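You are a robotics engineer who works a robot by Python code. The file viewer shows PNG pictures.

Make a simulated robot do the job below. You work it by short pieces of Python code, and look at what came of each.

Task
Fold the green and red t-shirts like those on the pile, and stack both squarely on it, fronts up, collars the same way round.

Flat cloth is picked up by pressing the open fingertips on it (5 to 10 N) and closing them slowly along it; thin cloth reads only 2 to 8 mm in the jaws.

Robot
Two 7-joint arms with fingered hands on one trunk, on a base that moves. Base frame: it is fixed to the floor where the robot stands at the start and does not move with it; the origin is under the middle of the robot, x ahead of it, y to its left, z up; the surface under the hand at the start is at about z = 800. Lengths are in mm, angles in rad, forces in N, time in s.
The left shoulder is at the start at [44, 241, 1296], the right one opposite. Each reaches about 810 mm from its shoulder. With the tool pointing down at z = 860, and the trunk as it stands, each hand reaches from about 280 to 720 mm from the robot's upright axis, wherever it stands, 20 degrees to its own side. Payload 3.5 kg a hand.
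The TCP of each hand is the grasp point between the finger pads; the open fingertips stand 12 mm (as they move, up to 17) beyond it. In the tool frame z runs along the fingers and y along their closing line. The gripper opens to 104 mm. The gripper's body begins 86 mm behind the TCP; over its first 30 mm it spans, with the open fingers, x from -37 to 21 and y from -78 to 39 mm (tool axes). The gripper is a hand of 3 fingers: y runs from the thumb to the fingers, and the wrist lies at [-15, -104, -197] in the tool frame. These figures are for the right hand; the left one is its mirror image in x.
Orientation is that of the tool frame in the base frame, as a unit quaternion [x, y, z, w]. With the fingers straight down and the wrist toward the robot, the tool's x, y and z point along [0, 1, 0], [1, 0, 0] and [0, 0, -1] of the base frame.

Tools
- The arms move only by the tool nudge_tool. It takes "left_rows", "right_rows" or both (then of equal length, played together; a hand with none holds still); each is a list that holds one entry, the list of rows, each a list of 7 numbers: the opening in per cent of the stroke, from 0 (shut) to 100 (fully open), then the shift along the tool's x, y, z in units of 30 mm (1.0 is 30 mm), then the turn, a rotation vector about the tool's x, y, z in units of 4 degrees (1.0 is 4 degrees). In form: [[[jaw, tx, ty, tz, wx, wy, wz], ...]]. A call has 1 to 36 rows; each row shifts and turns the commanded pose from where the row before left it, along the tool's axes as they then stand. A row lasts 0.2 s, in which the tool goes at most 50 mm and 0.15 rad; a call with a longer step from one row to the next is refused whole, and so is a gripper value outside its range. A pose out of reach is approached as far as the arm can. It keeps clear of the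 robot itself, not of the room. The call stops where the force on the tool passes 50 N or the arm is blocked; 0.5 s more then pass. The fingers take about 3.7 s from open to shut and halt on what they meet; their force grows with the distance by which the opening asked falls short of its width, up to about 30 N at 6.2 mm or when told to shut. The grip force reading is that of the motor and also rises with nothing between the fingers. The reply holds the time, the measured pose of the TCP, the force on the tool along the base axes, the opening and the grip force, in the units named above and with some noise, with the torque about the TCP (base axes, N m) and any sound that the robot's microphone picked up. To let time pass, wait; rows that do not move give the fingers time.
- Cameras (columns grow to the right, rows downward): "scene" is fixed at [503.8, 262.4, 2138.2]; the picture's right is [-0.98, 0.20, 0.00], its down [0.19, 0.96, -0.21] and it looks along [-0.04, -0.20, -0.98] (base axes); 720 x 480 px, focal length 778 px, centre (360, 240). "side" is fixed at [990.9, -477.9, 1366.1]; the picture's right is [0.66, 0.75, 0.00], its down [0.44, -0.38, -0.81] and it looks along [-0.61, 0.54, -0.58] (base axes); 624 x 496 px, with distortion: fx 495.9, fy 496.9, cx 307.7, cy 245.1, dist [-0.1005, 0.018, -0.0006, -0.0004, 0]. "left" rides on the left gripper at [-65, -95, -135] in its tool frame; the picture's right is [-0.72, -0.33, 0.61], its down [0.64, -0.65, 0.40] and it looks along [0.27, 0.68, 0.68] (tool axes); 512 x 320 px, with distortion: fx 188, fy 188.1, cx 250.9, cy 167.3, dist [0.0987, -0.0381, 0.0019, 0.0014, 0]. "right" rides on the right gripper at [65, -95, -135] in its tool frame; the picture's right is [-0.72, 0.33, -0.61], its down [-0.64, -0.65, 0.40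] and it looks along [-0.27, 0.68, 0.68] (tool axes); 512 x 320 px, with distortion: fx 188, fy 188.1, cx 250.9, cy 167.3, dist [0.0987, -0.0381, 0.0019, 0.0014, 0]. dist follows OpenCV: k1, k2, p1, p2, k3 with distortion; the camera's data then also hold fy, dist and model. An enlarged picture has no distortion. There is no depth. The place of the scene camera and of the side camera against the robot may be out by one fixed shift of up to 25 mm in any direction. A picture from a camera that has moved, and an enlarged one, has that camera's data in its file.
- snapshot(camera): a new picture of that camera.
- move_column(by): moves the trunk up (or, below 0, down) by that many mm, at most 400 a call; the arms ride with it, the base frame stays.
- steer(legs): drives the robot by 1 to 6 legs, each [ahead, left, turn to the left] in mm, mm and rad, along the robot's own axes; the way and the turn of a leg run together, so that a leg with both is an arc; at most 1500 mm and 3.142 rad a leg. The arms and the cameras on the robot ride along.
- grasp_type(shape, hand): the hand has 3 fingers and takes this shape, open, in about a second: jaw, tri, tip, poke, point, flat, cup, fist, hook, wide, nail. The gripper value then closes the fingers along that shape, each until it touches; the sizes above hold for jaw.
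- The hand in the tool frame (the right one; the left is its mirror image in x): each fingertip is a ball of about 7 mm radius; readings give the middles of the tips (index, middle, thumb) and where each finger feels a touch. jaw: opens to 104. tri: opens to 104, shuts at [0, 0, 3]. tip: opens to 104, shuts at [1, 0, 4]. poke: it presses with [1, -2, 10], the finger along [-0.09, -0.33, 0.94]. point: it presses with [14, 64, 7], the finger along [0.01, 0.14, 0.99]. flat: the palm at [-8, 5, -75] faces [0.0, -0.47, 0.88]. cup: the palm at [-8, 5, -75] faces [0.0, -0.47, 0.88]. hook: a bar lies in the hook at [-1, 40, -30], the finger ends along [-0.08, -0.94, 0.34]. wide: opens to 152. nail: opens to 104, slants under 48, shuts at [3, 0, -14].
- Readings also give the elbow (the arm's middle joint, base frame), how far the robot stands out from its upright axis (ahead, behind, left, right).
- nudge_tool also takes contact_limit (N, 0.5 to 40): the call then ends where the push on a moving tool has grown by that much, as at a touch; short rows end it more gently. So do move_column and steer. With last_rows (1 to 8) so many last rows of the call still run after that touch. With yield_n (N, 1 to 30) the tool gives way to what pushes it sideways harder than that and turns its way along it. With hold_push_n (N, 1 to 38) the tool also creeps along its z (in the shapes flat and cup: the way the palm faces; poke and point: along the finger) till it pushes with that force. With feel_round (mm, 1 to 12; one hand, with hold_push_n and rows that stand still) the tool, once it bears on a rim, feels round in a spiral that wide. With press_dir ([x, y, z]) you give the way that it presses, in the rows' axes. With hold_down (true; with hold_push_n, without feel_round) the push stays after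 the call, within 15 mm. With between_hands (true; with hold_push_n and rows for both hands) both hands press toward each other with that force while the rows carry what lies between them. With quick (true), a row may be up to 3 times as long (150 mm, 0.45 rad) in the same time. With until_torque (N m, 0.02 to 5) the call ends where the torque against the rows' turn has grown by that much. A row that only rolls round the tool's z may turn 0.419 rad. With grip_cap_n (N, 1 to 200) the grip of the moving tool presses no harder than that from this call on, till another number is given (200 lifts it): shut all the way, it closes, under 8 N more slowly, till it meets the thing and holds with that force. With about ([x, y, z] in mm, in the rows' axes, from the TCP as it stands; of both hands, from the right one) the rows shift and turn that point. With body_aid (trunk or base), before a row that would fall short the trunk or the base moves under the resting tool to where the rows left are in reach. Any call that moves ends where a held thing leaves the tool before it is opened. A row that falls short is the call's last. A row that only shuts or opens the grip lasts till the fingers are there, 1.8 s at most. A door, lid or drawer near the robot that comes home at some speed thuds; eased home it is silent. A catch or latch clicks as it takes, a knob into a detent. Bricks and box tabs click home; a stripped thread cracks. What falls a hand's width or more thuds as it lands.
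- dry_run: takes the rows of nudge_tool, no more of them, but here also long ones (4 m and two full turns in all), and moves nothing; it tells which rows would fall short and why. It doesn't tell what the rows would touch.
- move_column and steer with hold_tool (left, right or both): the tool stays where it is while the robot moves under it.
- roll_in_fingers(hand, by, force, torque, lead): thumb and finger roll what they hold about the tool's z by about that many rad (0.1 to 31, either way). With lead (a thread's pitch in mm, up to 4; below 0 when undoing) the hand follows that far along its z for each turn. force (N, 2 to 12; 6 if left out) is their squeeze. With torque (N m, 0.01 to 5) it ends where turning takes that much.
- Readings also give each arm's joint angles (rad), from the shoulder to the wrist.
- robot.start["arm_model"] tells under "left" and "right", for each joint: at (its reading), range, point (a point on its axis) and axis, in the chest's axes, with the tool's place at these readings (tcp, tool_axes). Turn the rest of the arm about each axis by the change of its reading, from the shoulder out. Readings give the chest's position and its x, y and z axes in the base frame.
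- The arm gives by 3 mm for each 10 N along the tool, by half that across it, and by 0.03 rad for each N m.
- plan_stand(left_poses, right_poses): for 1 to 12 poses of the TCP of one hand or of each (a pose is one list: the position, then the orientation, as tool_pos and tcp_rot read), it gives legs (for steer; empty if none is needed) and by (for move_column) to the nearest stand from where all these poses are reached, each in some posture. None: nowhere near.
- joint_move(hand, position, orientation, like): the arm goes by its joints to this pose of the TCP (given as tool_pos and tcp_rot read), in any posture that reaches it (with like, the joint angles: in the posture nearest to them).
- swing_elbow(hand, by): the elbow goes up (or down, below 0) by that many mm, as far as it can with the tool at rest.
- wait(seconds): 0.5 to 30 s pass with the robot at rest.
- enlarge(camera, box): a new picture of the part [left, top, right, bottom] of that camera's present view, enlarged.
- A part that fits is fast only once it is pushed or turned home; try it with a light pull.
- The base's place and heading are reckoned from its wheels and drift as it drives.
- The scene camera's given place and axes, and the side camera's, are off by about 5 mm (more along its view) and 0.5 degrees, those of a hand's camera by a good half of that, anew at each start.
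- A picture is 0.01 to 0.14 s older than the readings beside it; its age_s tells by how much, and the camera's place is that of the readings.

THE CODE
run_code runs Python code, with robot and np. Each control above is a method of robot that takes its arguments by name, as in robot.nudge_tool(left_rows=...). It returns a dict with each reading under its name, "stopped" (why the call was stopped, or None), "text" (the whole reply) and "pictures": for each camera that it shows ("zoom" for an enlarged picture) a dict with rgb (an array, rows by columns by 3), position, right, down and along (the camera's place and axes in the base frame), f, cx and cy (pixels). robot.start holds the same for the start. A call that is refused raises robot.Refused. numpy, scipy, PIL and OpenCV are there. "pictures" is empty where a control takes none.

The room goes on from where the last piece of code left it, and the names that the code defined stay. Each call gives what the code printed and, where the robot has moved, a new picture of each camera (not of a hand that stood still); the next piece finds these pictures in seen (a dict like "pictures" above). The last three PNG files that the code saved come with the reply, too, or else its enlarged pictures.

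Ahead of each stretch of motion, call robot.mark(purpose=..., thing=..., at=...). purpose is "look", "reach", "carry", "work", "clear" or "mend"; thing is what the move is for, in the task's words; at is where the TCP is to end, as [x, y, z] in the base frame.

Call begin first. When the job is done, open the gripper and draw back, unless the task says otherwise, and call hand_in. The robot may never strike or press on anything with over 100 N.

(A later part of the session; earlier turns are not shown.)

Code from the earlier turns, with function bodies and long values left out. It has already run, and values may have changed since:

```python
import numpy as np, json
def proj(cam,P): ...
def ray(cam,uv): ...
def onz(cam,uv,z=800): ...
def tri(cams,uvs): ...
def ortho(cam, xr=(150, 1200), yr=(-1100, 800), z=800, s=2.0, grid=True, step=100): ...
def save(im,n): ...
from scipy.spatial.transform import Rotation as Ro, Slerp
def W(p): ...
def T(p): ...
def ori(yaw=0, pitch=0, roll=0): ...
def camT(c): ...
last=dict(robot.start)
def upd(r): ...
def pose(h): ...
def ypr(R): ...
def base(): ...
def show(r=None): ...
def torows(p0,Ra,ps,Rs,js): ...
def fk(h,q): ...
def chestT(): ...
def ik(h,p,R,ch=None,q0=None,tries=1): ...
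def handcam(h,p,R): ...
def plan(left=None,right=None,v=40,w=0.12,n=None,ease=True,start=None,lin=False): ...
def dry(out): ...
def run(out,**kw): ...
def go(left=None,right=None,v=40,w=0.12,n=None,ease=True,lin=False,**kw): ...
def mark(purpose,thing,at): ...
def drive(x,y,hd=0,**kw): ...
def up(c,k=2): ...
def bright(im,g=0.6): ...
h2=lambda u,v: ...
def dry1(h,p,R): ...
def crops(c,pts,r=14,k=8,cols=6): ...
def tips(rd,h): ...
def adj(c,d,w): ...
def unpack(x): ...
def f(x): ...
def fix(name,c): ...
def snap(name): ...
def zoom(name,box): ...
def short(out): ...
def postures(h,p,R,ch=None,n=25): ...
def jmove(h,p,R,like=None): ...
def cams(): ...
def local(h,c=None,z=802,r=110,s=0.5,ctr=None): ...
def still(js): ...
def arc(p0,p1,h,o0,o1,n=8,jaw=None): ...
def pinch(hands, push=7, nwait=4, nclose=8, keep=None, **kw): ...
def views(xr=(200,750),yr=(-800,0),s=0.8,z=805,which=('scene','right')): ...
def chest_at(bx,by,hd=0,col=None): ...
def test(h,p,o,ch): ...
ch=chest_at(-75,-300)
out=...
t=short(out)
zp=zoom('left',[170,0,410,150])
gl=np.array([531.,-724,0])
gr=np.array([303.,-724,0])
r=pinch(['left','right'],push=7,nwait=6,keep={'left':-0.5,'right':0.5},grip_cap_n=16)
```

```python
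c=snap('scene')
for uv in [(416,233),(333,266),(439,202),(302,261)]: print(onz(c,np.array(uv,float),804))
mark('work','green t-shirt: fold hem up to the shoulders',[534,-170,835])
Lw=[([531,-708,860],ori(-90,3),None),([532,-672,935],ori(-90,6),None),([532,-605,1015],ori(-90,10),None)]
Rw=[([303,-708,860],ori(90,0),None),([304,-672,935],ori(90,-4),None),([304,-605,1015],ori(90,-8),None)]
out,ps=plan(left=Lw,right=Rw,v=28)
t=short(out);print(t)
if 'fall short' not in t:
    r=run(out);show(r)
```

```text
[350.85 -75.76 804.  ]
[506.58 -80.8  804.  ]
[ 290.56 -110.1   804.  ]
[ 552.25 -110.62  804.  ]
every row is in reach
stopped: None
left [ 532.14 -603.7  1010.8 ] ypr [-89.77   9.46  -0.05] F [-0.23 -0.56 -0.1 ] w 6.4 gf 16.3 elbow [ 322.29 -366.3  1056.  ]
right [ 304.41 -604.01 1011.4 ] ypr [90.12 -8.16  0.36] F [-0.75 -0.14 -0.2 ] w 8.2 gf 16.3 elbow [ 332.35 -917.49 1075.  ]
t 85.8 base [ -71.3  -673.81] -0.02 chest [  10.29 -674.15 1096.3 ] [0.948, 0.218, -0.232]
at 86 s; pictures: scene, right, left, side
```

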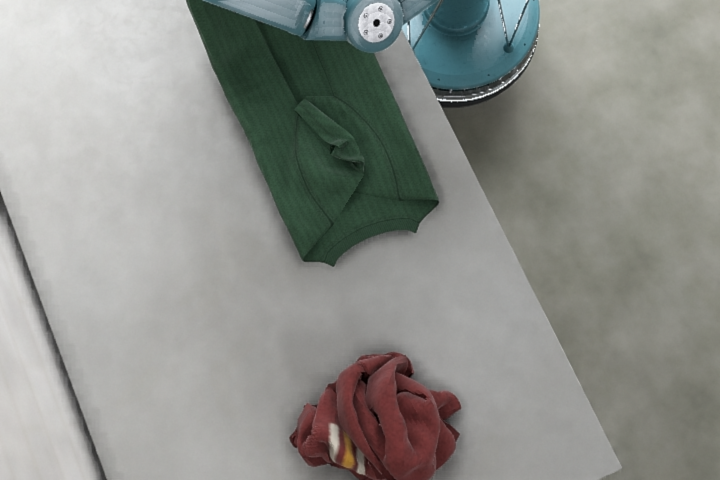

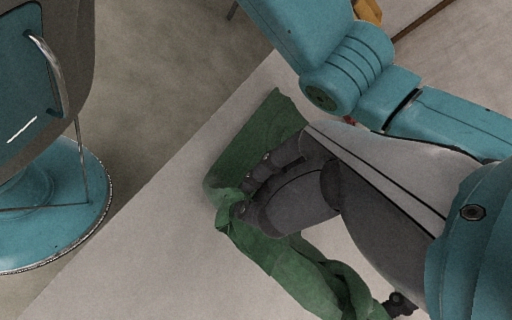

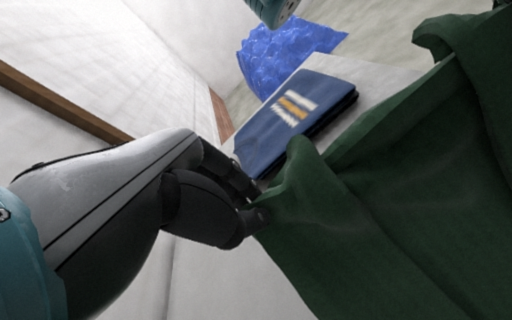

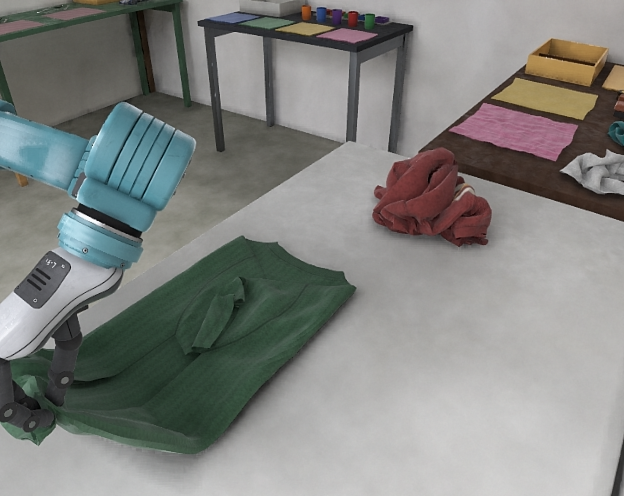

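```python
b=base();r=drive(b[0],b[1]+322,0);show(r)
pl,pr=pose('left')[0],pose('right')[0]
Lw=[([533,-232,965],ori(-90,16),None),([534,-192,895],ori(-90,24),None),([534,-172,838],ori(-90,32),None)]
Rw=[([305,-232,965],ori(88,-13),None),([306,-192,895],ori(85,-18),None),([306,-172,838],ori(82,-22),None)]
out,ps=plan(left=Lw,right=Rw,v=26)
t=short(out);print(t)
if 'fall short' not in t and not r['stopped']:
    r=run(out);show(r);views(xr=(200,650),yr=(-600,0),s=0.6,z=812,which=('scene',))
```

```text
stopped: None
left [ 532.5  -277.74 1010.7 ] ypr [-89.64   9.9   -0.23] F [-0.75 -0.14 -0.4 ] w 6.4 gf 16.3 elbow [ 321.76  -41.97 1055.  ]
right [ 304.5 -278.3 1011. ] ypr [90.23 -8.28  0.26] F [ 0.38 -0.6  -0.3 ] w 7.1 gf 15.7 elbow [ 333.8  -593.52 1075.  ]
t 88.4 base [ -73.32 -349.76] 0.55 chest [  10.72 -349.23 1096.3 ] [0.947, 0.222, -0.232]
every row is in reach
stopped: None
left [ 533.42 -173.51  838.1 ] ypr [-90.12  31.87  -0.07] F [-0.52 -0.91  0.4 ] w 6.4 gf 15.6 elbow [269.37   6.97 950.  ]
right [ 305.75 -173.52  838.3 ] ypr [ 82.33 -21.7   -0.05] F [ 0.77 -1.1   0.4 ] w 7.1 gf 16.0 elbow [ 311.65 -479.79 1064.  ]
t 91.0 base [ -73.27 -349.98] 0.55 chest [  10.53 -350.93 1096.5 ] [0.947, 0.222, -0.232]
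at 91 s; pictures: scene, right, left, side, v0.png
```

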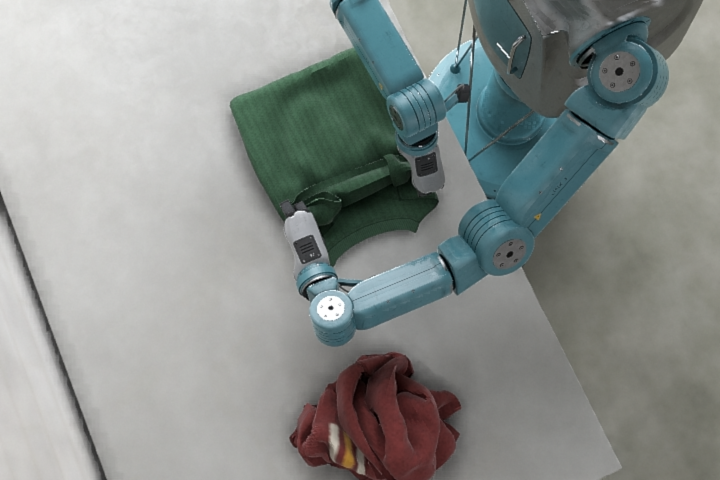

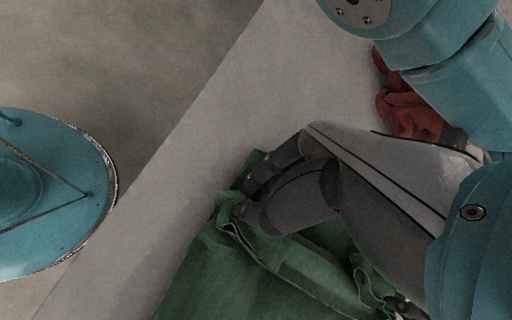

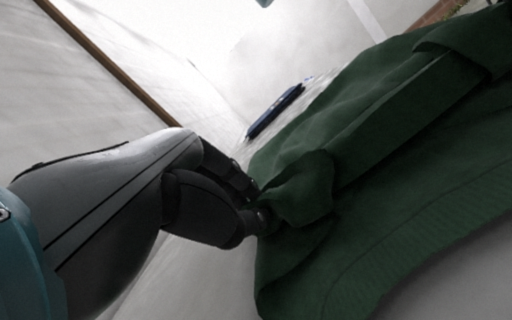

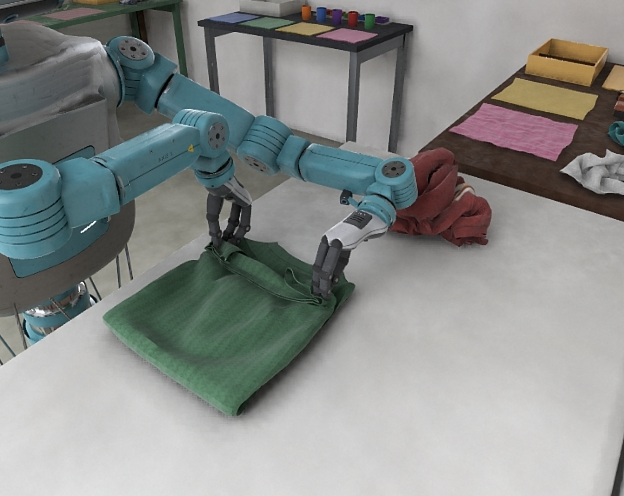

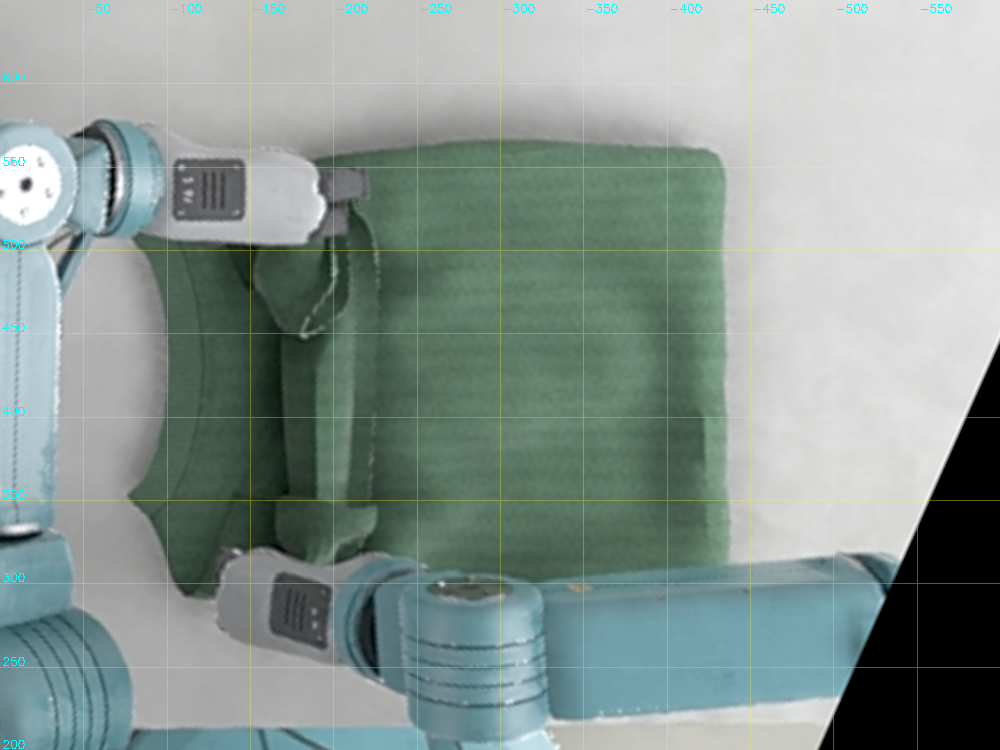

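```python
b=zoom('side',[190,210,360,330]);c=zoom('scene',[270,140,450,260]);print(tips(last,'left'),tips(last,'right'))
```

```text
[[ 527.99 -184.36  839.56]
 [ 544.29 -183.12  840.28]
 [ 532.72 -168.88  833.23]] [[ 301.72 -165.27  830.19]
 [ 317.48 -166.62  831.3 ]
 [ 305.02 -181.18  838.99]]
at 91 s; pictures: 132_zoom.png, 133_zoom.png
```

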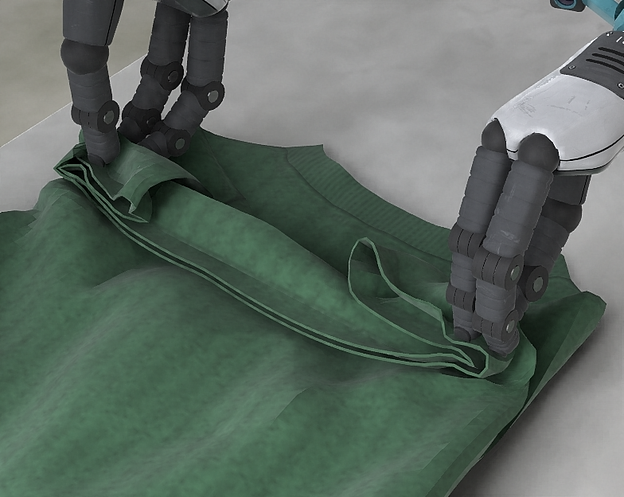

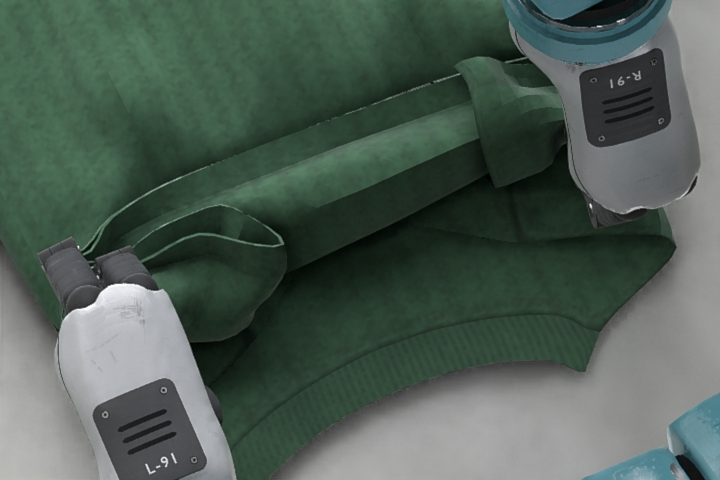

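```python
Lw=[([534,-166,840],ori(-90,20),14),([533,-152,839],ori(-90,4),30),([532,-122,837],ori(-90,-10),32),([532,-88,836],ori(-90,-12),32)]
Rw=[([306,-166,840],ori(82,-14),14),([306,-152,839],ori(80,-2),30),([309,-122,836],ori(78,10),32),([311,-88,835],ori(75,12),32)]
out,ps=plan(left=Lw,right=Rw,v=14,w=0.07)
t=short(out);print(len(out['left']),t)
if 'fall short' not in t:
    mark('work','green t-shirt: smooth the hem flat',[532,-88,836])
    r=run(out);show(r);b=zoom('side',[170,190,380,340])
```

```text
15 every row is in reach
stopped: None
left [532.54 -87.84 836.  ] ypr [-89.61 -11.88   0.23] F [ 0.54 -0.33  0.1 ] w 33.1 gf 0.1 elbow [278.78  34.57 999.  ]
right [311.53 -88.36 834.8 ] ypr [74.91 11.48 -0.13] F [-0.16 -0.27 -0.1 ] w 32.2 gf 0.1 elbow [ 308.32 -507.75 1002.  ]
t 94.6 base [ -73.27 -349.98] 0.55 chest [  10.83 -351.   1096.1 ] [0.947, 0.222, -0.232]
at 95 s; pictures: scene, right, left, side, 136_zoom.png
```

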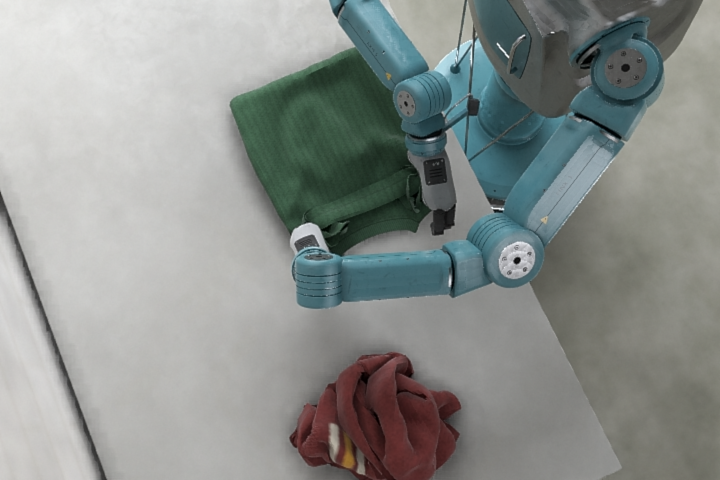

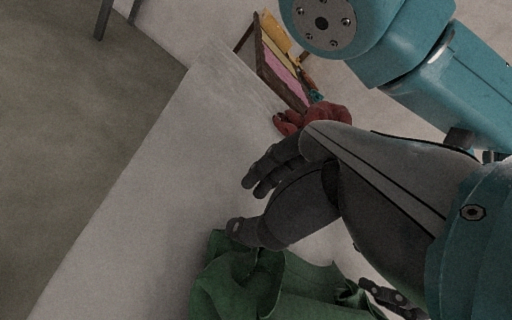

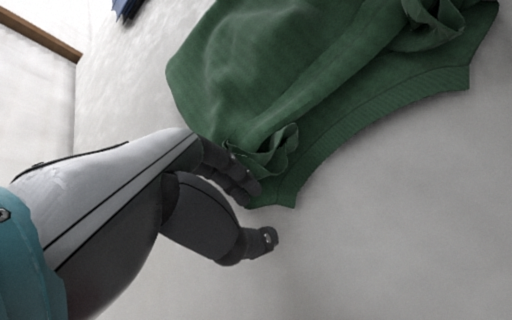

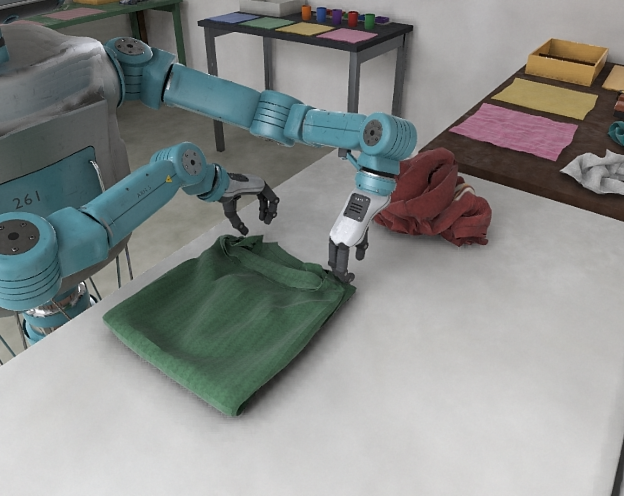

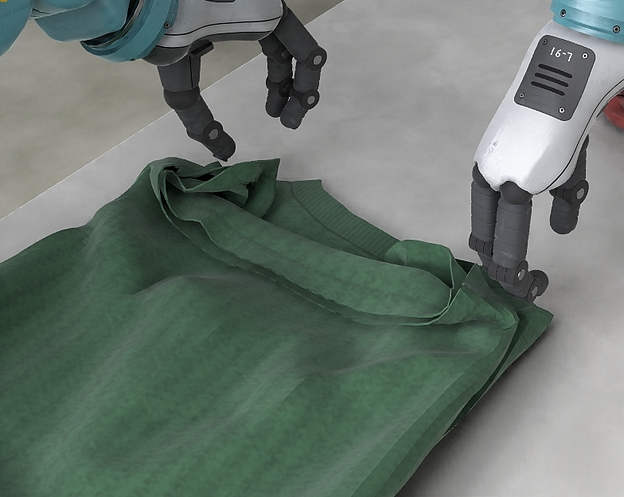

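```python
views(xr=(200,650),yr=(-600,0),s=0.6,z=812,which=('scene',))
for bx,by,hd,col in [(-30,-60,-45,-200),(-30,-100,-40,-200),(-30,-60,-45,-130),(-20,-100,-45,-130)]:
    ch=chest_at(bx,by,hd,col);print(bx,by,hd,col)
    for h,p,o in [('left',[535,-405,815],(-90,2)),('right',[303,-405,815],(-80,2))]:
        e,q,pts=ik(h,p,ori(*o),ch,q0=[0.9,0.4,-0.3,1.6,0.3,-1.4,0.3],tries=3);print('  ',h,'err %.1f'%e,q,pts[3].round())
```

```text
-30 -60 -45 -200
   left err 0.0 [ 1.    0.29 -0.36  1.41  0.8  -1.43 -0.4 ] [425. -67. 902.]
   right err 0.0 [ 0.57 -0.38 -0.71  1.81 -0.81 -2.01  0.92] [  44. -290.  842.]
-30 -100 -40 -200
   left err 0.0 [ 0.99  0.26 -0.39  1.45  0.82 -1.45 -0.42] [418. -73. 898.]
   right err 0.0 [ 1.67  0.07 -1.74  1.89  0.99 -2.01  2.48] [ 130. -538. 1047.]
-30 -60 -45 -130
   left err 0.0 [ 0.92  0.23 -0.37  1.17  0.78 -1.23 -0.56] [397. -63. 965.]
   right err 0.0 [ 0.59 -0.19 -0.84  1.64 -0.52 -1.92  1.24] [  11. -331.  905.]
-20 -100 -45 -130
   left err 0.0 [ 0.8   0.34 -0.36  1.39  0.82 -1.28 -0.49] [408. -61. 946.]
   right err 0.0 [ 0.54 -0.22 -0.92  1.68 -0.57 -1.98  1.28] [  16. -352.  900.]
at 95 s; pictures: v0.png
```

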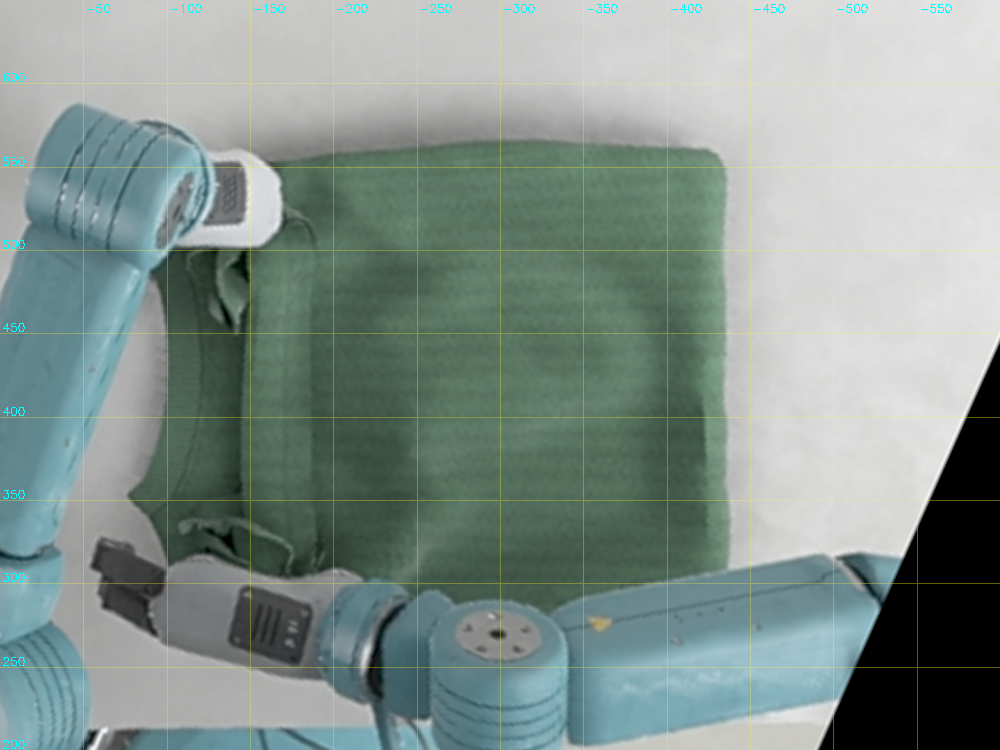

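```python
def chain(h,seq,ch,q0=None):
    q=q0 or [0.6,0.4,-0.4,1.6,0.2,-1.3,0.4]
    for p,o in seq:
        e,q,pts=ik(h,p,ori(*o),ch,q0=q,tries=3);print('  ',h,p,o,'err %.1f'%e,q,pts[3].round())
for bx,by,hd,col in [(-10,-100,-45,-40),(0,-110,-45,0)]:
    ch=chest_at(bx,by,hd,col);print(bx,by,hd,col)
    chain('left',[([535,-405,815],(-90,2)),([520,-380,1000],(-90,15)),([500,-360,1200],(-75,35))],ch)
    chain('right',[([303,-405,815],(-80,2)),([288,-380,1000],(-80,15)),([276,-420,1200],(-65,35))],ch)
ch=chest_at(-30,-1000,0,0)
chain('left',[([690,-886,1170],(0,35)),([500,-886,1020],(0,40)),([327,-886,850],(0,45)),([327,-886,850],(0,25))],ch)
chain('right',[([690,-1116,1170],(10,35)),([500,-1116,1020],(10,40)),([327,-1116,850],(10,45))],ch)
```

```text
-10 -100 -45 -40
   left [535, -405, 815] (-90, 2) err 0.0 [ 0.75  0.23 -0.38  1.    0.83 -1.02 -0.72] [ 383.  -71. 1035.]
   left [520, -380, 1000] (-90, 15) err 0.0 [ 0.67  0.4  -0.22  1.67  0.94 -1.31 -0.43] [ 404.  -17. 1035.]
   left [500, -360, 1200] (-75, 35) err 0.0 [ 0.79  0.35 -0.04  2.14  0.76 -1.47  0.02] [ 416.  -42. 1054.]
   right [303, -405, 815] (-80, 2) err 0.0 [ 0.38 -0.21 -0.85  1.42 -0.6  -1.67  1.38] [  -9. -322.  982.]
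   right [288, -380, 1000] (-80, 15) err 0.0 [ 0.38 -0.39 -0.93  1.81 -1.05 -2.01  0.98] [  23. -279. 1002.]
   right [276, -420, 1200] (-65, 35) err 5.4 [ 0.72 -0.4  -0.91  2.17 -1.1  -2.01  0.4 ] [  79. -333. 1047.]
0 -110 -45 0
   left [535, -405, 815] (-90, 2) err 0.0 [ 0.73  0.2  -0.41  0.83  0.9  -0.9  -0.84] [ 381.  -81. 1077.]
   left [520, -380, 1000] (-90, 15) err 0.0 [ 0.58  0.41 -0.26  1.63  0.95 -1.2  -0.48] [ 397.   -5. 1066.]
   left [500, -360, 1200] (-75, 35) err 0.0 [ 0.62  0.36 -0.05  2.16  0.75 -1.36 -0.02] [ 400.  -19. 1071.]
   right [303, -405, 815] (-80, 2) err 0.0 [ 0.34 -0.21 -0.86  1.29 -0.6  -1.56  1.47] [ -10. -322. 1022.]
   right [288, -380, 1000] (-80, 15) err 0.0 [ 0.36 -0.3  -0.99  1.76 -0.93 -2.01  1.14] [  10. -302. 1032.]
   right [276, -420, 1200] (-65, 35) err 0.0 [ 0.61 -0.32 -0.98  2.17 -1.09 -2.01  0.51] [  58. -341. 1067.]
   left [690, -886, 1170] (0, 35) err 0.0 [ 1.03  0.11 -0.56  1.35 -0.07 -1.05  0.6 ] [ 278. -742. 1145.]
   left [500, -886, 1020] (0, 40) err 0.0 [ 0.32  0.34 -0.72  2.03 -0.56 -1.05  0.94] [ 110. -676. 1021.]
   left [327, -886, 850] (0, 45) err 0.0 [-0.01  0.51 -1.15  1.79 -1.4  -1.14  1.82] [   7. -634. 1020.]
   left [327, -886, 850] (0, 25) err 0.0 [ 0.07  0.56 -1.1   2.02 -0.81 -1.18  1.41] [  30. -621. 1027.]
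   right [690, -1116, 1170] (10, 35) err 0.0 [ 1.02  0.16 -0.49  1.36  0.17 -0.94  0.36] [  274. -1275.  1142.]
   right [500, -1116, 1020] (10, 40) err 0.0 [ 0.26  0.39 -0.59  2.05 -0.33 -0.84  0.75] [   95. -1340.  1021.]
   right [327, -1116, 850] (10, 45) err 0.0 [-0.05  0.6  -1.07  1.82 -1.47 -0.91  1.89] [   -1. -1391.  1034.]
at 95 s; pictures: none, as the robot has not moved
```

```python
gl=np.array([536.,-408,0]);gr=np.array([306.,-410,0])
mark('reach','green t-shirt: corners of the fold',gl+[0,0,820])
r=upd(robot.move_column(by=185));show(r)
r=drive(-8,-110,-45);show(r)
out,ps=plan(left=[([570,-385,950],ori(-110,-4),50),(gl+[0,0,868],ori(-90,2),52)],right=[([350,-350,970],ori(-35,4),50),(gr+[0,0,868],ori(-76,2),52)],v=36,w=0.135)
t=short(out);print(len(out['left']),t)
if 'fall short' not in t:
    r=run(out);show(r)
    save(np.hstack([local('left',z=812),local('right',z=812)]),'a.png')
```

```text
stopped: None
left [ 532.78  -87.69 1019.7 ] ypr [-89.74 -11.89   0.1 ] F [-0.02 -0.1   0.  ] w 33.1 gf 0.0 elbow [ 269.16  -56.59 1241.  ]
right [ 312.33  -88.03 1018.7 ] ypr [74.9  11.95 -0.  ] F [-0.27  0.16 -0.2 ] w 32.2 gf 0.0 elbow [ 226.38 -498.2  1139.  ]
t 97.7 base [ -73.27 -349.98] 0.55 chest [ -45.4  -351.03 1281.6 ] [0.971, 0.227, -0.075]
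stopped: None
left [ 602.45 -361.49 1021.3 ] ypr [-134.88  -11.88    0.18] F [ 0.19 -0.04  0.5 ] w 33.1 gf 0.1 elbow [ 439.14 -151.99 1241.  ]
right [ 446.99 -204.99 1019.7 ] ypr [29.54 11.97 -0.12] F [-0.02  0.82 -0.5 ] w 32.2 gf 0.0 elbow [  95.8  -432.35 1139.  ]
t 100.3 base [ -10.06 -114.55] -44.89 chest [   8.22 -135.98 1281.7 ] [0.845, -0.53, -0.075]
16 every row is in reach
stopped: None
left [ 536.22 -407.35  867.8 ] ypr [-89.93   1.82  -0.21] F [ 0.03 -0.31  0.1 ] w 52.6 gf 0.0 elbow [ 383.49  -72.54 1064.  ]
right [ 306.09 -410.08  867.8 ] ypr [-75.73   1.97  -0.12] F [ 0.43  0.11 -1.  ] w 52.9 gf 0.0 elbow [  25.06 -449.98 1068.  ]
t 104.1 base [  -9.89 -114.28] -44.89 chest [   8.58 -135.75 1281.9 ] [0.845, -0.53, -0.075]
at 104 s; pictures: scene, right, left, side, a.png
```

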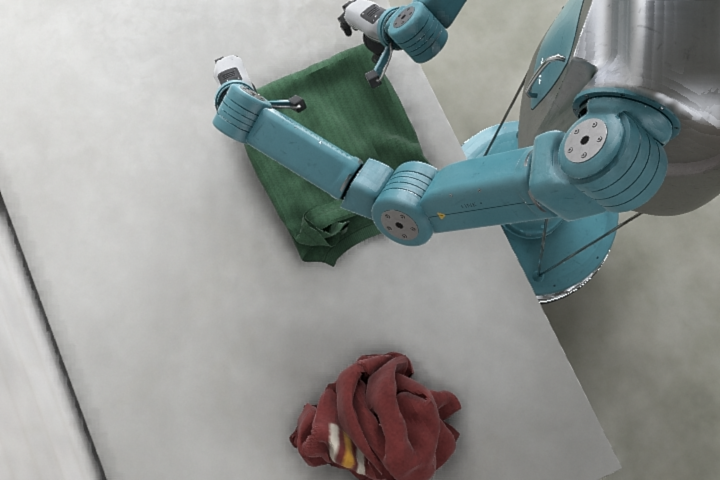

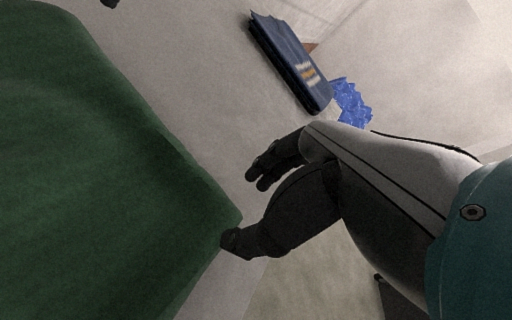

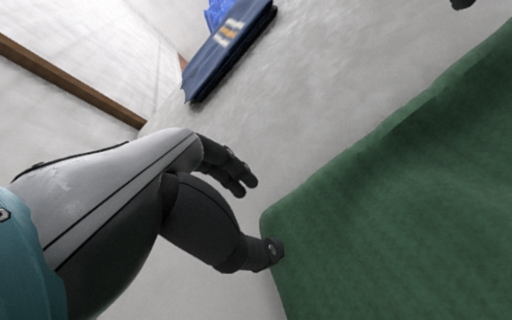

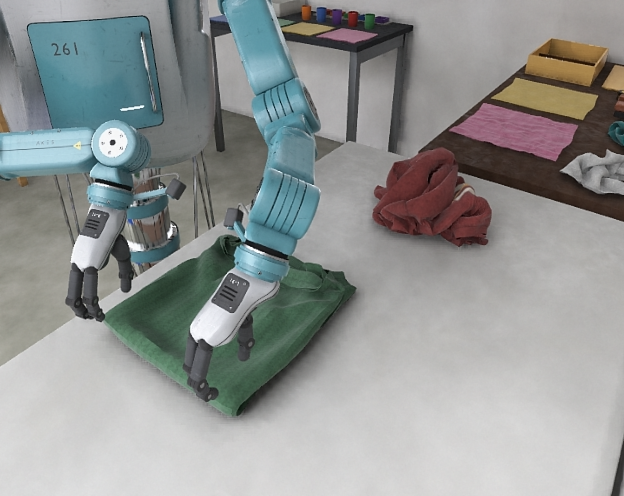

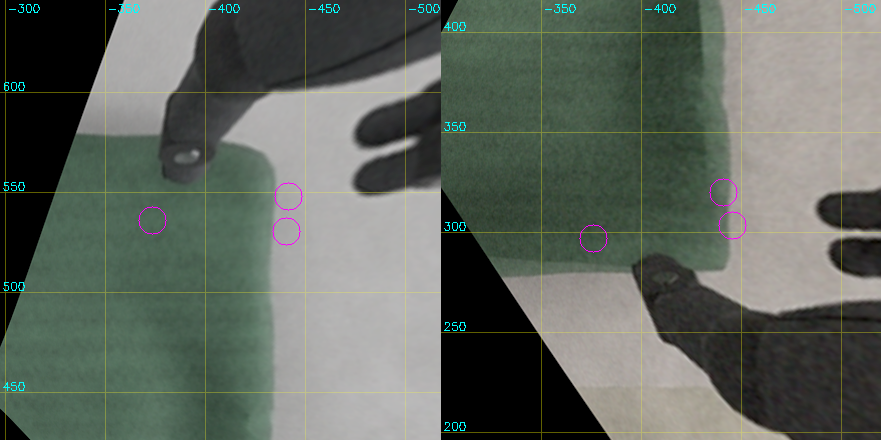

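```python
gl=np.array([540.,-412,0]);gr=np.array([308.,-421,0])
r=go(left=[(gl+[0,0,845],ori(-90,-5),45),(gl+[0,0,821],ori(-90,-6),44)],right=[(gr+[0,0,845],ori(-80,-5),45),(gr+[0,0,821],ori(-82,-6),44)],v=14)
r=pinch(['left','right'],push=7,nwait=6,keep={'left':-0.5,'right':-0.5},grip_cap_n=18);print(tips(last,'left'),tips(last,'right'))
b=zoom('side',[70,260,290,430])
```

```text
stopped: None
left [ 539.87 -412.49  815.7 ] ypr [-89.9   -5.84   0.44] F [ 0.74 -0.79  5.9 ] w 46.4 gf 0.0 elbow [ 382.2  -118.42 1088.  ]
right [ 308.85 -420.87  815.7 ] ypr [-82.38  -6.16   0.07] F [ 0.18 -0.55  7.2 ] w 46.2 gf 0.1 elbow [  21.9  -436.95 1058.  ]
t 107.2 base [  -9.89 -114.28] -44.89 chest [   7.89 -135.59 1281.9 ] [0.845, -0.53, -0.074]
stopped: None
left [ 540.17 -403.12  815.9 ] ypr [-89.9   -5.72   0.42] F [-0.83 -0.94  6.6 ] w 10.2 gf 16.5 elbow [ 382.18 -105.07 1080.  ]
right [ 307.04 -410.4   815.9 ] ypr [-82.38  -6.03   0.16] F [ 0.43 -2.15  5.7 ] w 9.1 gf 13.0 elbow [  22.04 -431.85 1056.  ]
t 109.8 base [  -9.89 -114.28] -44.89 chest [   7.78 -135.67 1281.9 ] [0.845, -0.53, -0.074]
[[ 533.7  -404.6   811.48]
 [ 553.2  -404.72  812.01]
 [ 540.14 -377.7   815.94]] [[ 313.32 -411.24  811.62]
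 [ 296.27 -413.5   811.47]
 [ 303.61 -385.43  815.24]]
at 110 s; pictures: scene, right, left, side, 149_zoom.png
```

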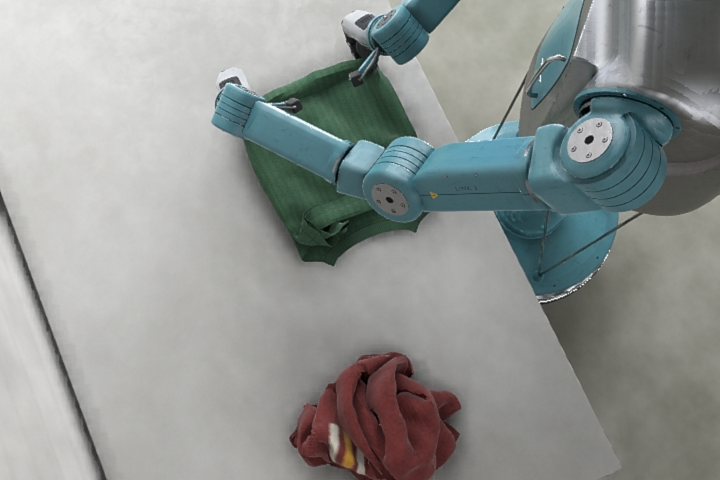

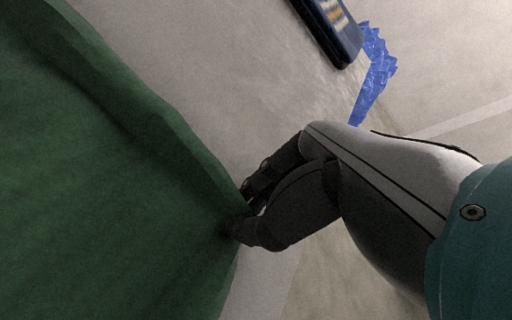

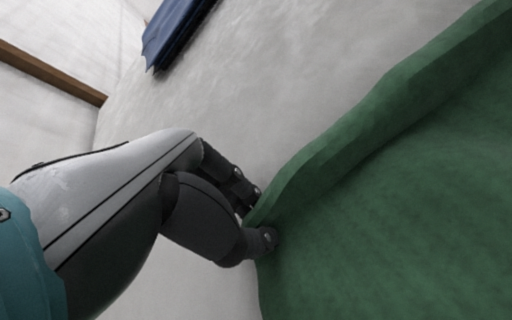

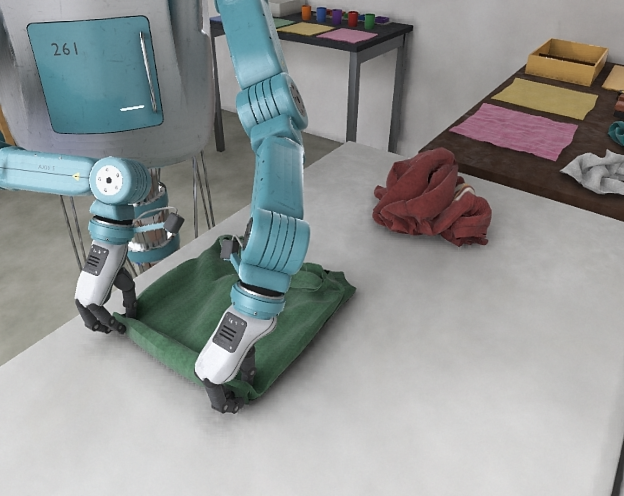

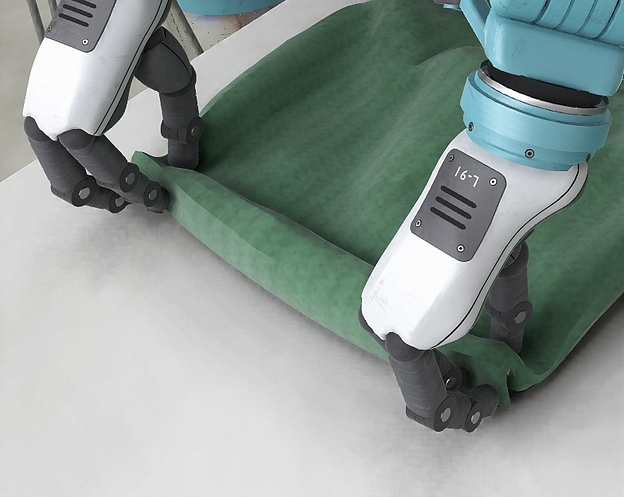

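```python
mark('carry','green t-shirt to the pile',[330,-886,850])
pl,pr=pose('left')[0],pose('right')[0]
r=go(left=[(pl+[0,4,6],ori(-90,-4),0),(pl+[0,8,20],ori(-90,-2),0),(pl+[0,14,70],ori(-90,3),0)],right=[(pr+[0,4,6],ori(-82,-4),0),(pr+[0,8,20],ori(-82,-2),0),(pr+[0,14,70],ori(-82,3),0)],v=9,grip_cap_n=20);show(r)
print(tips(last,'left'),tips(last,'right'))
b=zoom('side',[60,220,300,430])
```

```text
stopped: None
left [ 540.32 -387.25  881.7 ] ypr [-90.17   2.77   0.04] F [-1.    0.13 -0.4 ] w 0.0 gf 19.7 elbow [ 386.45  -50.65 1059.  ]
right [ 307.15 -396.07  882.2 ] ypr [-82.05   2.9   -0.07] F [ 1.06  0.17 -0.3 ] w 0.0 gf 19.7 elbow [  50.02 -448.53 1091.  ]
t 112.4 base [  -9.89 -114.28] -44.89 chest [   8.65 -135.87 1282.1 ] [0.845, -0.53, -0.075]
[[ 534.92 -386.76  879.07]
 [ 552.92 -387.68  877.82]
 [ 541.38 -367.72  877.95]] [[ 312.74 -394.21  879.44]
 [ 294.9  -398.79  878.26]
 [ 305.33 -378.75  877.81]]
at 113 s; pictures: scene, right, left, side, 152_zoom.png
```

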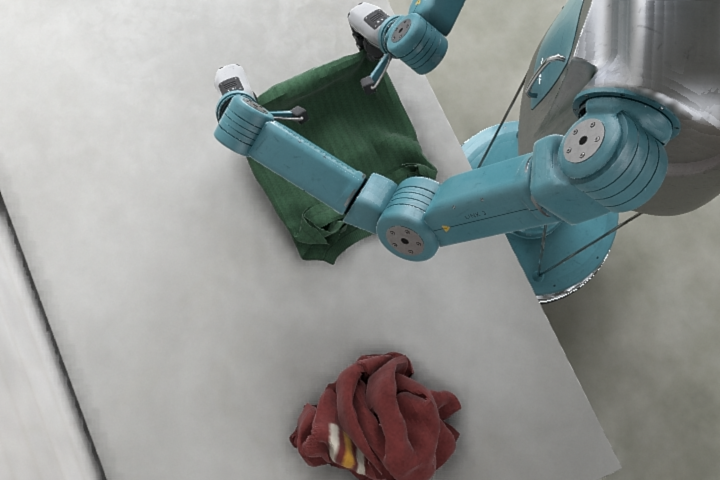

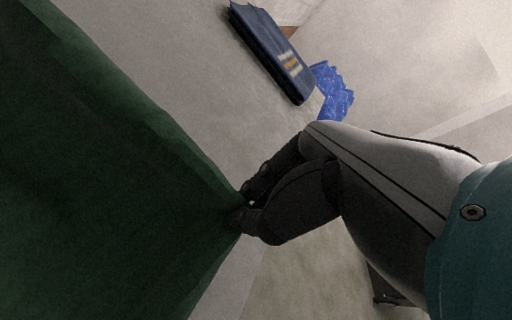

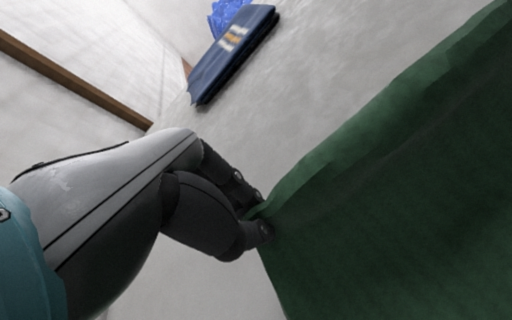

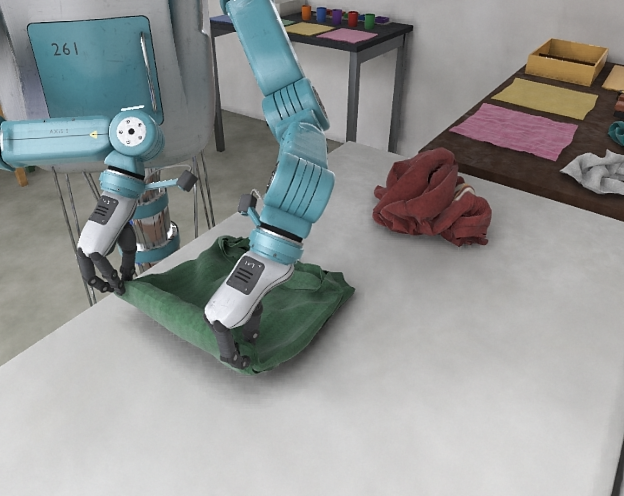

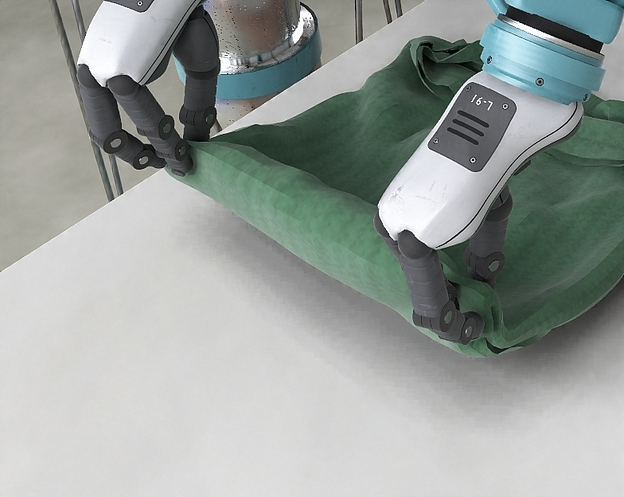

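```python
def pair(c,ang,half,ol,orr,jaw=None):
    # ang: direction (deg) the pair faces; left hand is on its left
    a=np.radians(ang);l=np.array([-np.sin(a),np.cos(a),0])*half;c=np.array(c,float)
    return (c+l,ori(ang+ol[0],*ol[1:]),jaw),(c-l,ori(ang+orr[0],*orr[1:]),jaw)
seq=[pair([424,-375,980],-88,117,(-2,10),(8,10)),pair([424,-375,1110],-88,117,(-2,18),(12,18)),pair([420,-400,1205],-84,117,(-2,26),(14,26)),pair([385,-480,1225],-45,117,(-2,30),(8,30))]
out,ps=plan(left=[s[0] for s in seq],right=[s[1] for s in seq],v=28,w=0.09)
t=short(out);print(len(out['left']),t)
if 'fall short' not in t:
    r=run(out);show(r)
```

```text
22 every row is in reach
stopped: None
left [ 468.53 -396.54 1225.7 ] ypr [-46.86  29.91  -0.04] F [-0.09 -1.72  0.4 ] w 0.0 gf 20.1 elbow [ 406.02 -108.49 1108.  ]
right [ 302.12 -561.63 1225.6 ] ypr [-36.81  29.98  -0.02] F [-0.64  1.69  0.1 ] w 0.0 gf 19.8 elbow [ -98.03 -593.09 1403.  ]
t 120.6 base [  -9.89 -114.28] -44.89 chest [   8.48 -135.73 1282.7 ] [0.845, -0.53, -0.074]
at 121 s; pictures: scene, right, left, side
```

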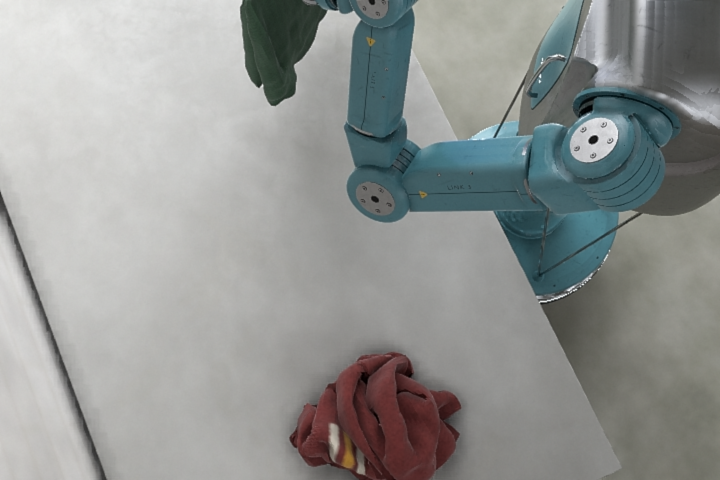

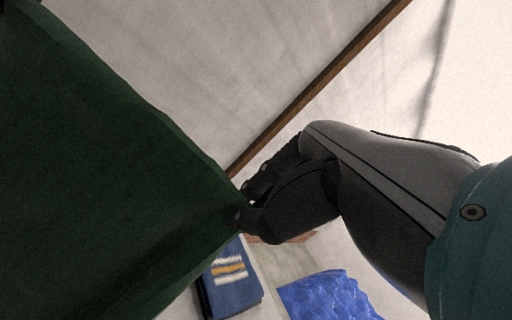

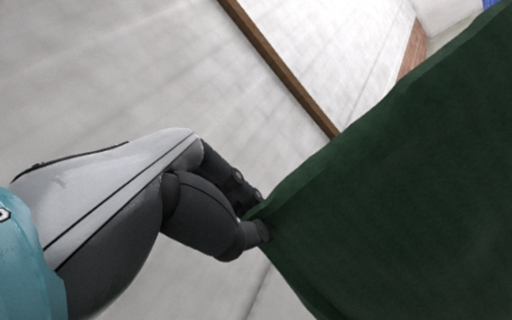

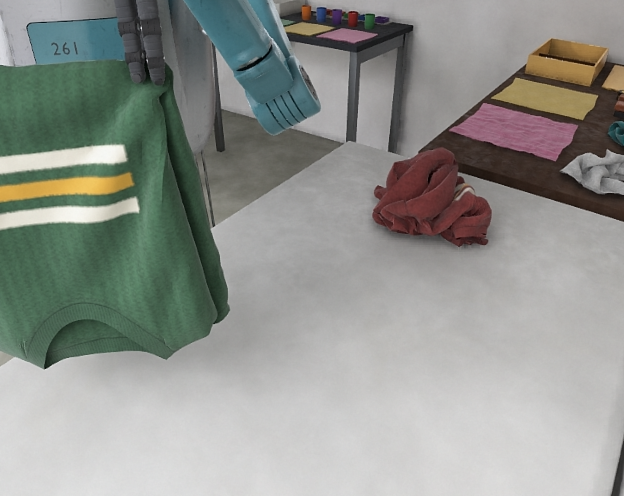

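```python
b=zoom('side',[60,200,290,384])
r=drive(-40,-1000,0);show(r)
save(bright(ortho(snap('right'),(150,750),(-1300,-700),z=833,s=0.8,step=50)),'a.png')
save(bright(ortho(snap('left'),(150,750),(-1300,-700),z=833,s=0.8,step=50)),'b.png');save(b['rgb'],'c.png')
```

```text
stopped: None
left [ 487.77 -854.02 1225.6 ] ypr [-0.87 29.9  -0.11] F [ 0.98 -1.56  0.6 ] w 0.0 gf 20.2 elbow [ 235.66 -699.36 1108.  ]
right [  491.63 -1088.62  1225.3 ] ypr [ 9.22 30.07 -0.03] F [-0.55  0.74  0.1 ] w 0.0 gf 19.7 elbow [  236.48 -1398.22  1403.  ]
t 127.6 base [  -46.2  -1005.51] 1.29 chest [  -19.27 -1005.32  1282.7 ] [0.967, 0.242, -0.074]
at 128 s; pictures: scene, right, left, side, a.png, b.png, c.png
```

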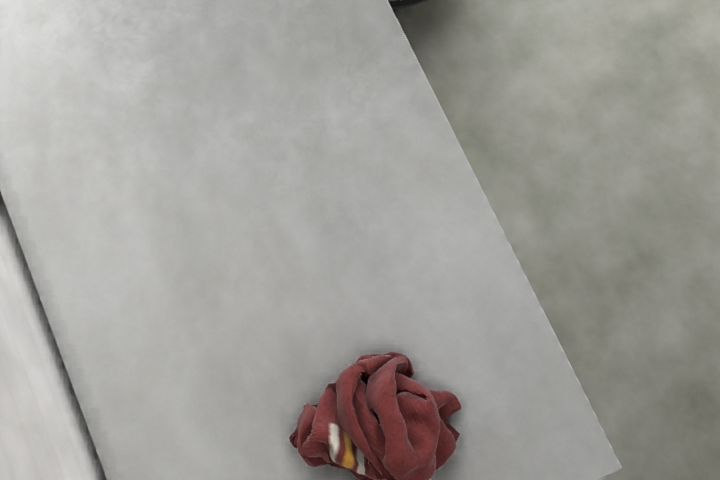

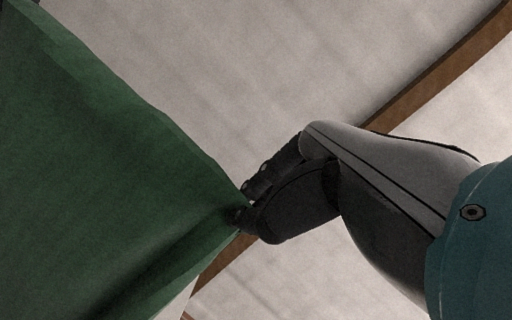

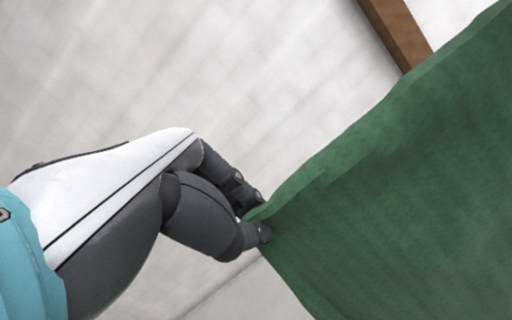

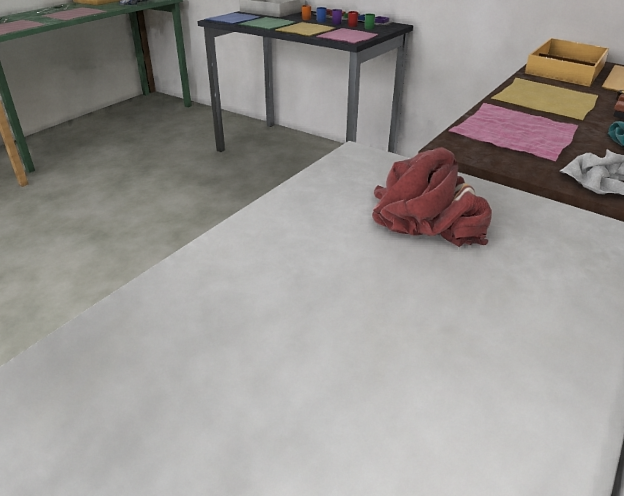

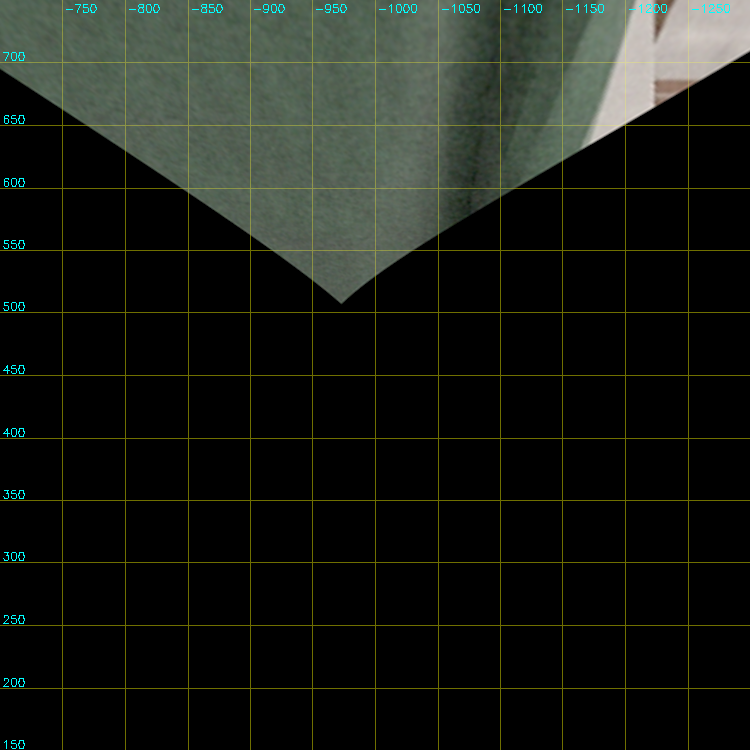

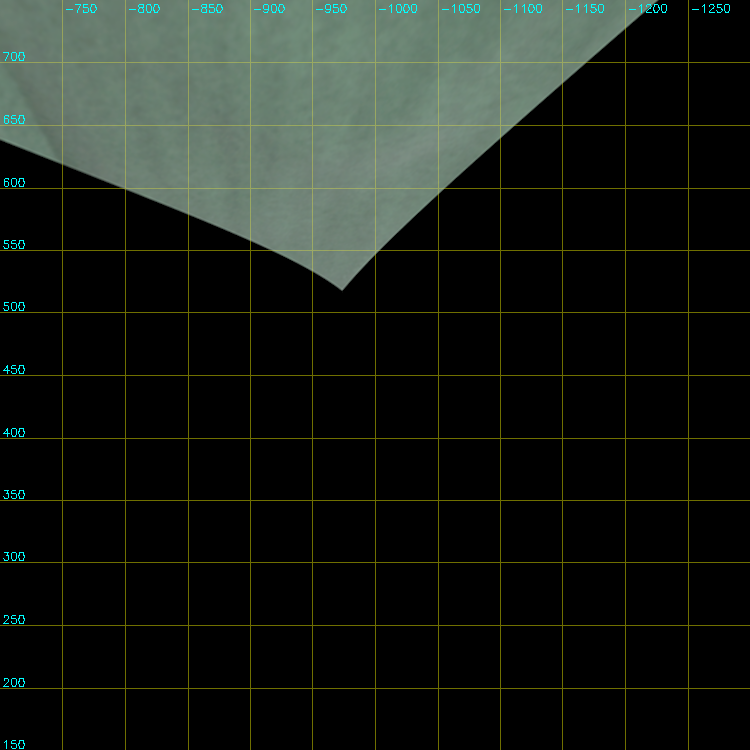

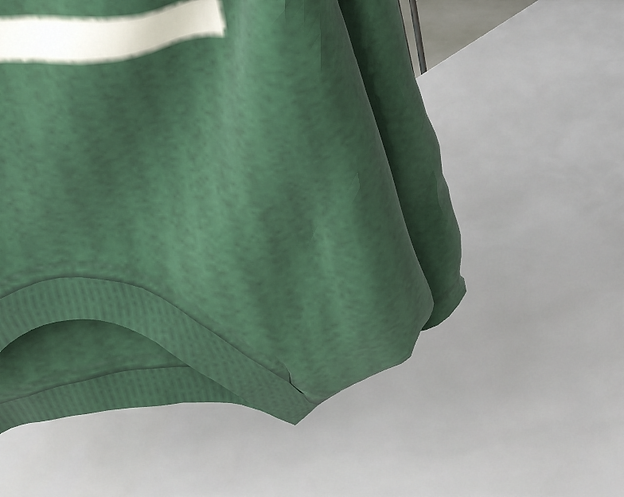

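```python
out,ps=plan(left=[([530,-886,1222],ori(0,18))],right=[([530,-1118,1222],ori(8,-12))],v=25,w=0.1)
t=short(out);print(len(out['left']),t)
if 'fall short' not in t:
    r=run(out);show(r)
    save(bright(ortho(snap('right'),(150,750),(-1300,-700),z=833,s=0.8,step=50)),'a.png')
```

```text
10 every row is in reach
stopped: None
left [ 530.24 -886.22 1222.3 ] ypr [-0.02 18.12  0.17] F [ 0.5  -0.94  0.3 ] w 0.0 gf 20.7 elbow [ 272.7  -707.85 1173.  ]
right [  529.54 -1117.93  1221.8 ] ypr [  8.13 -11.91  -0.1 ] F [-0.01  0.41 -1.5 ] w 0.0 gf 20.2 elbow [  267.2 -1331.4  1407. ]
t 130.9 base [  -46.14 -1005.73] 1.29 chest [  -19.37 -1005.3   1282.7 ] [0.967, 0.242, -0.074]
at 131 s; pictures: scene, right, left, side, a.png
```

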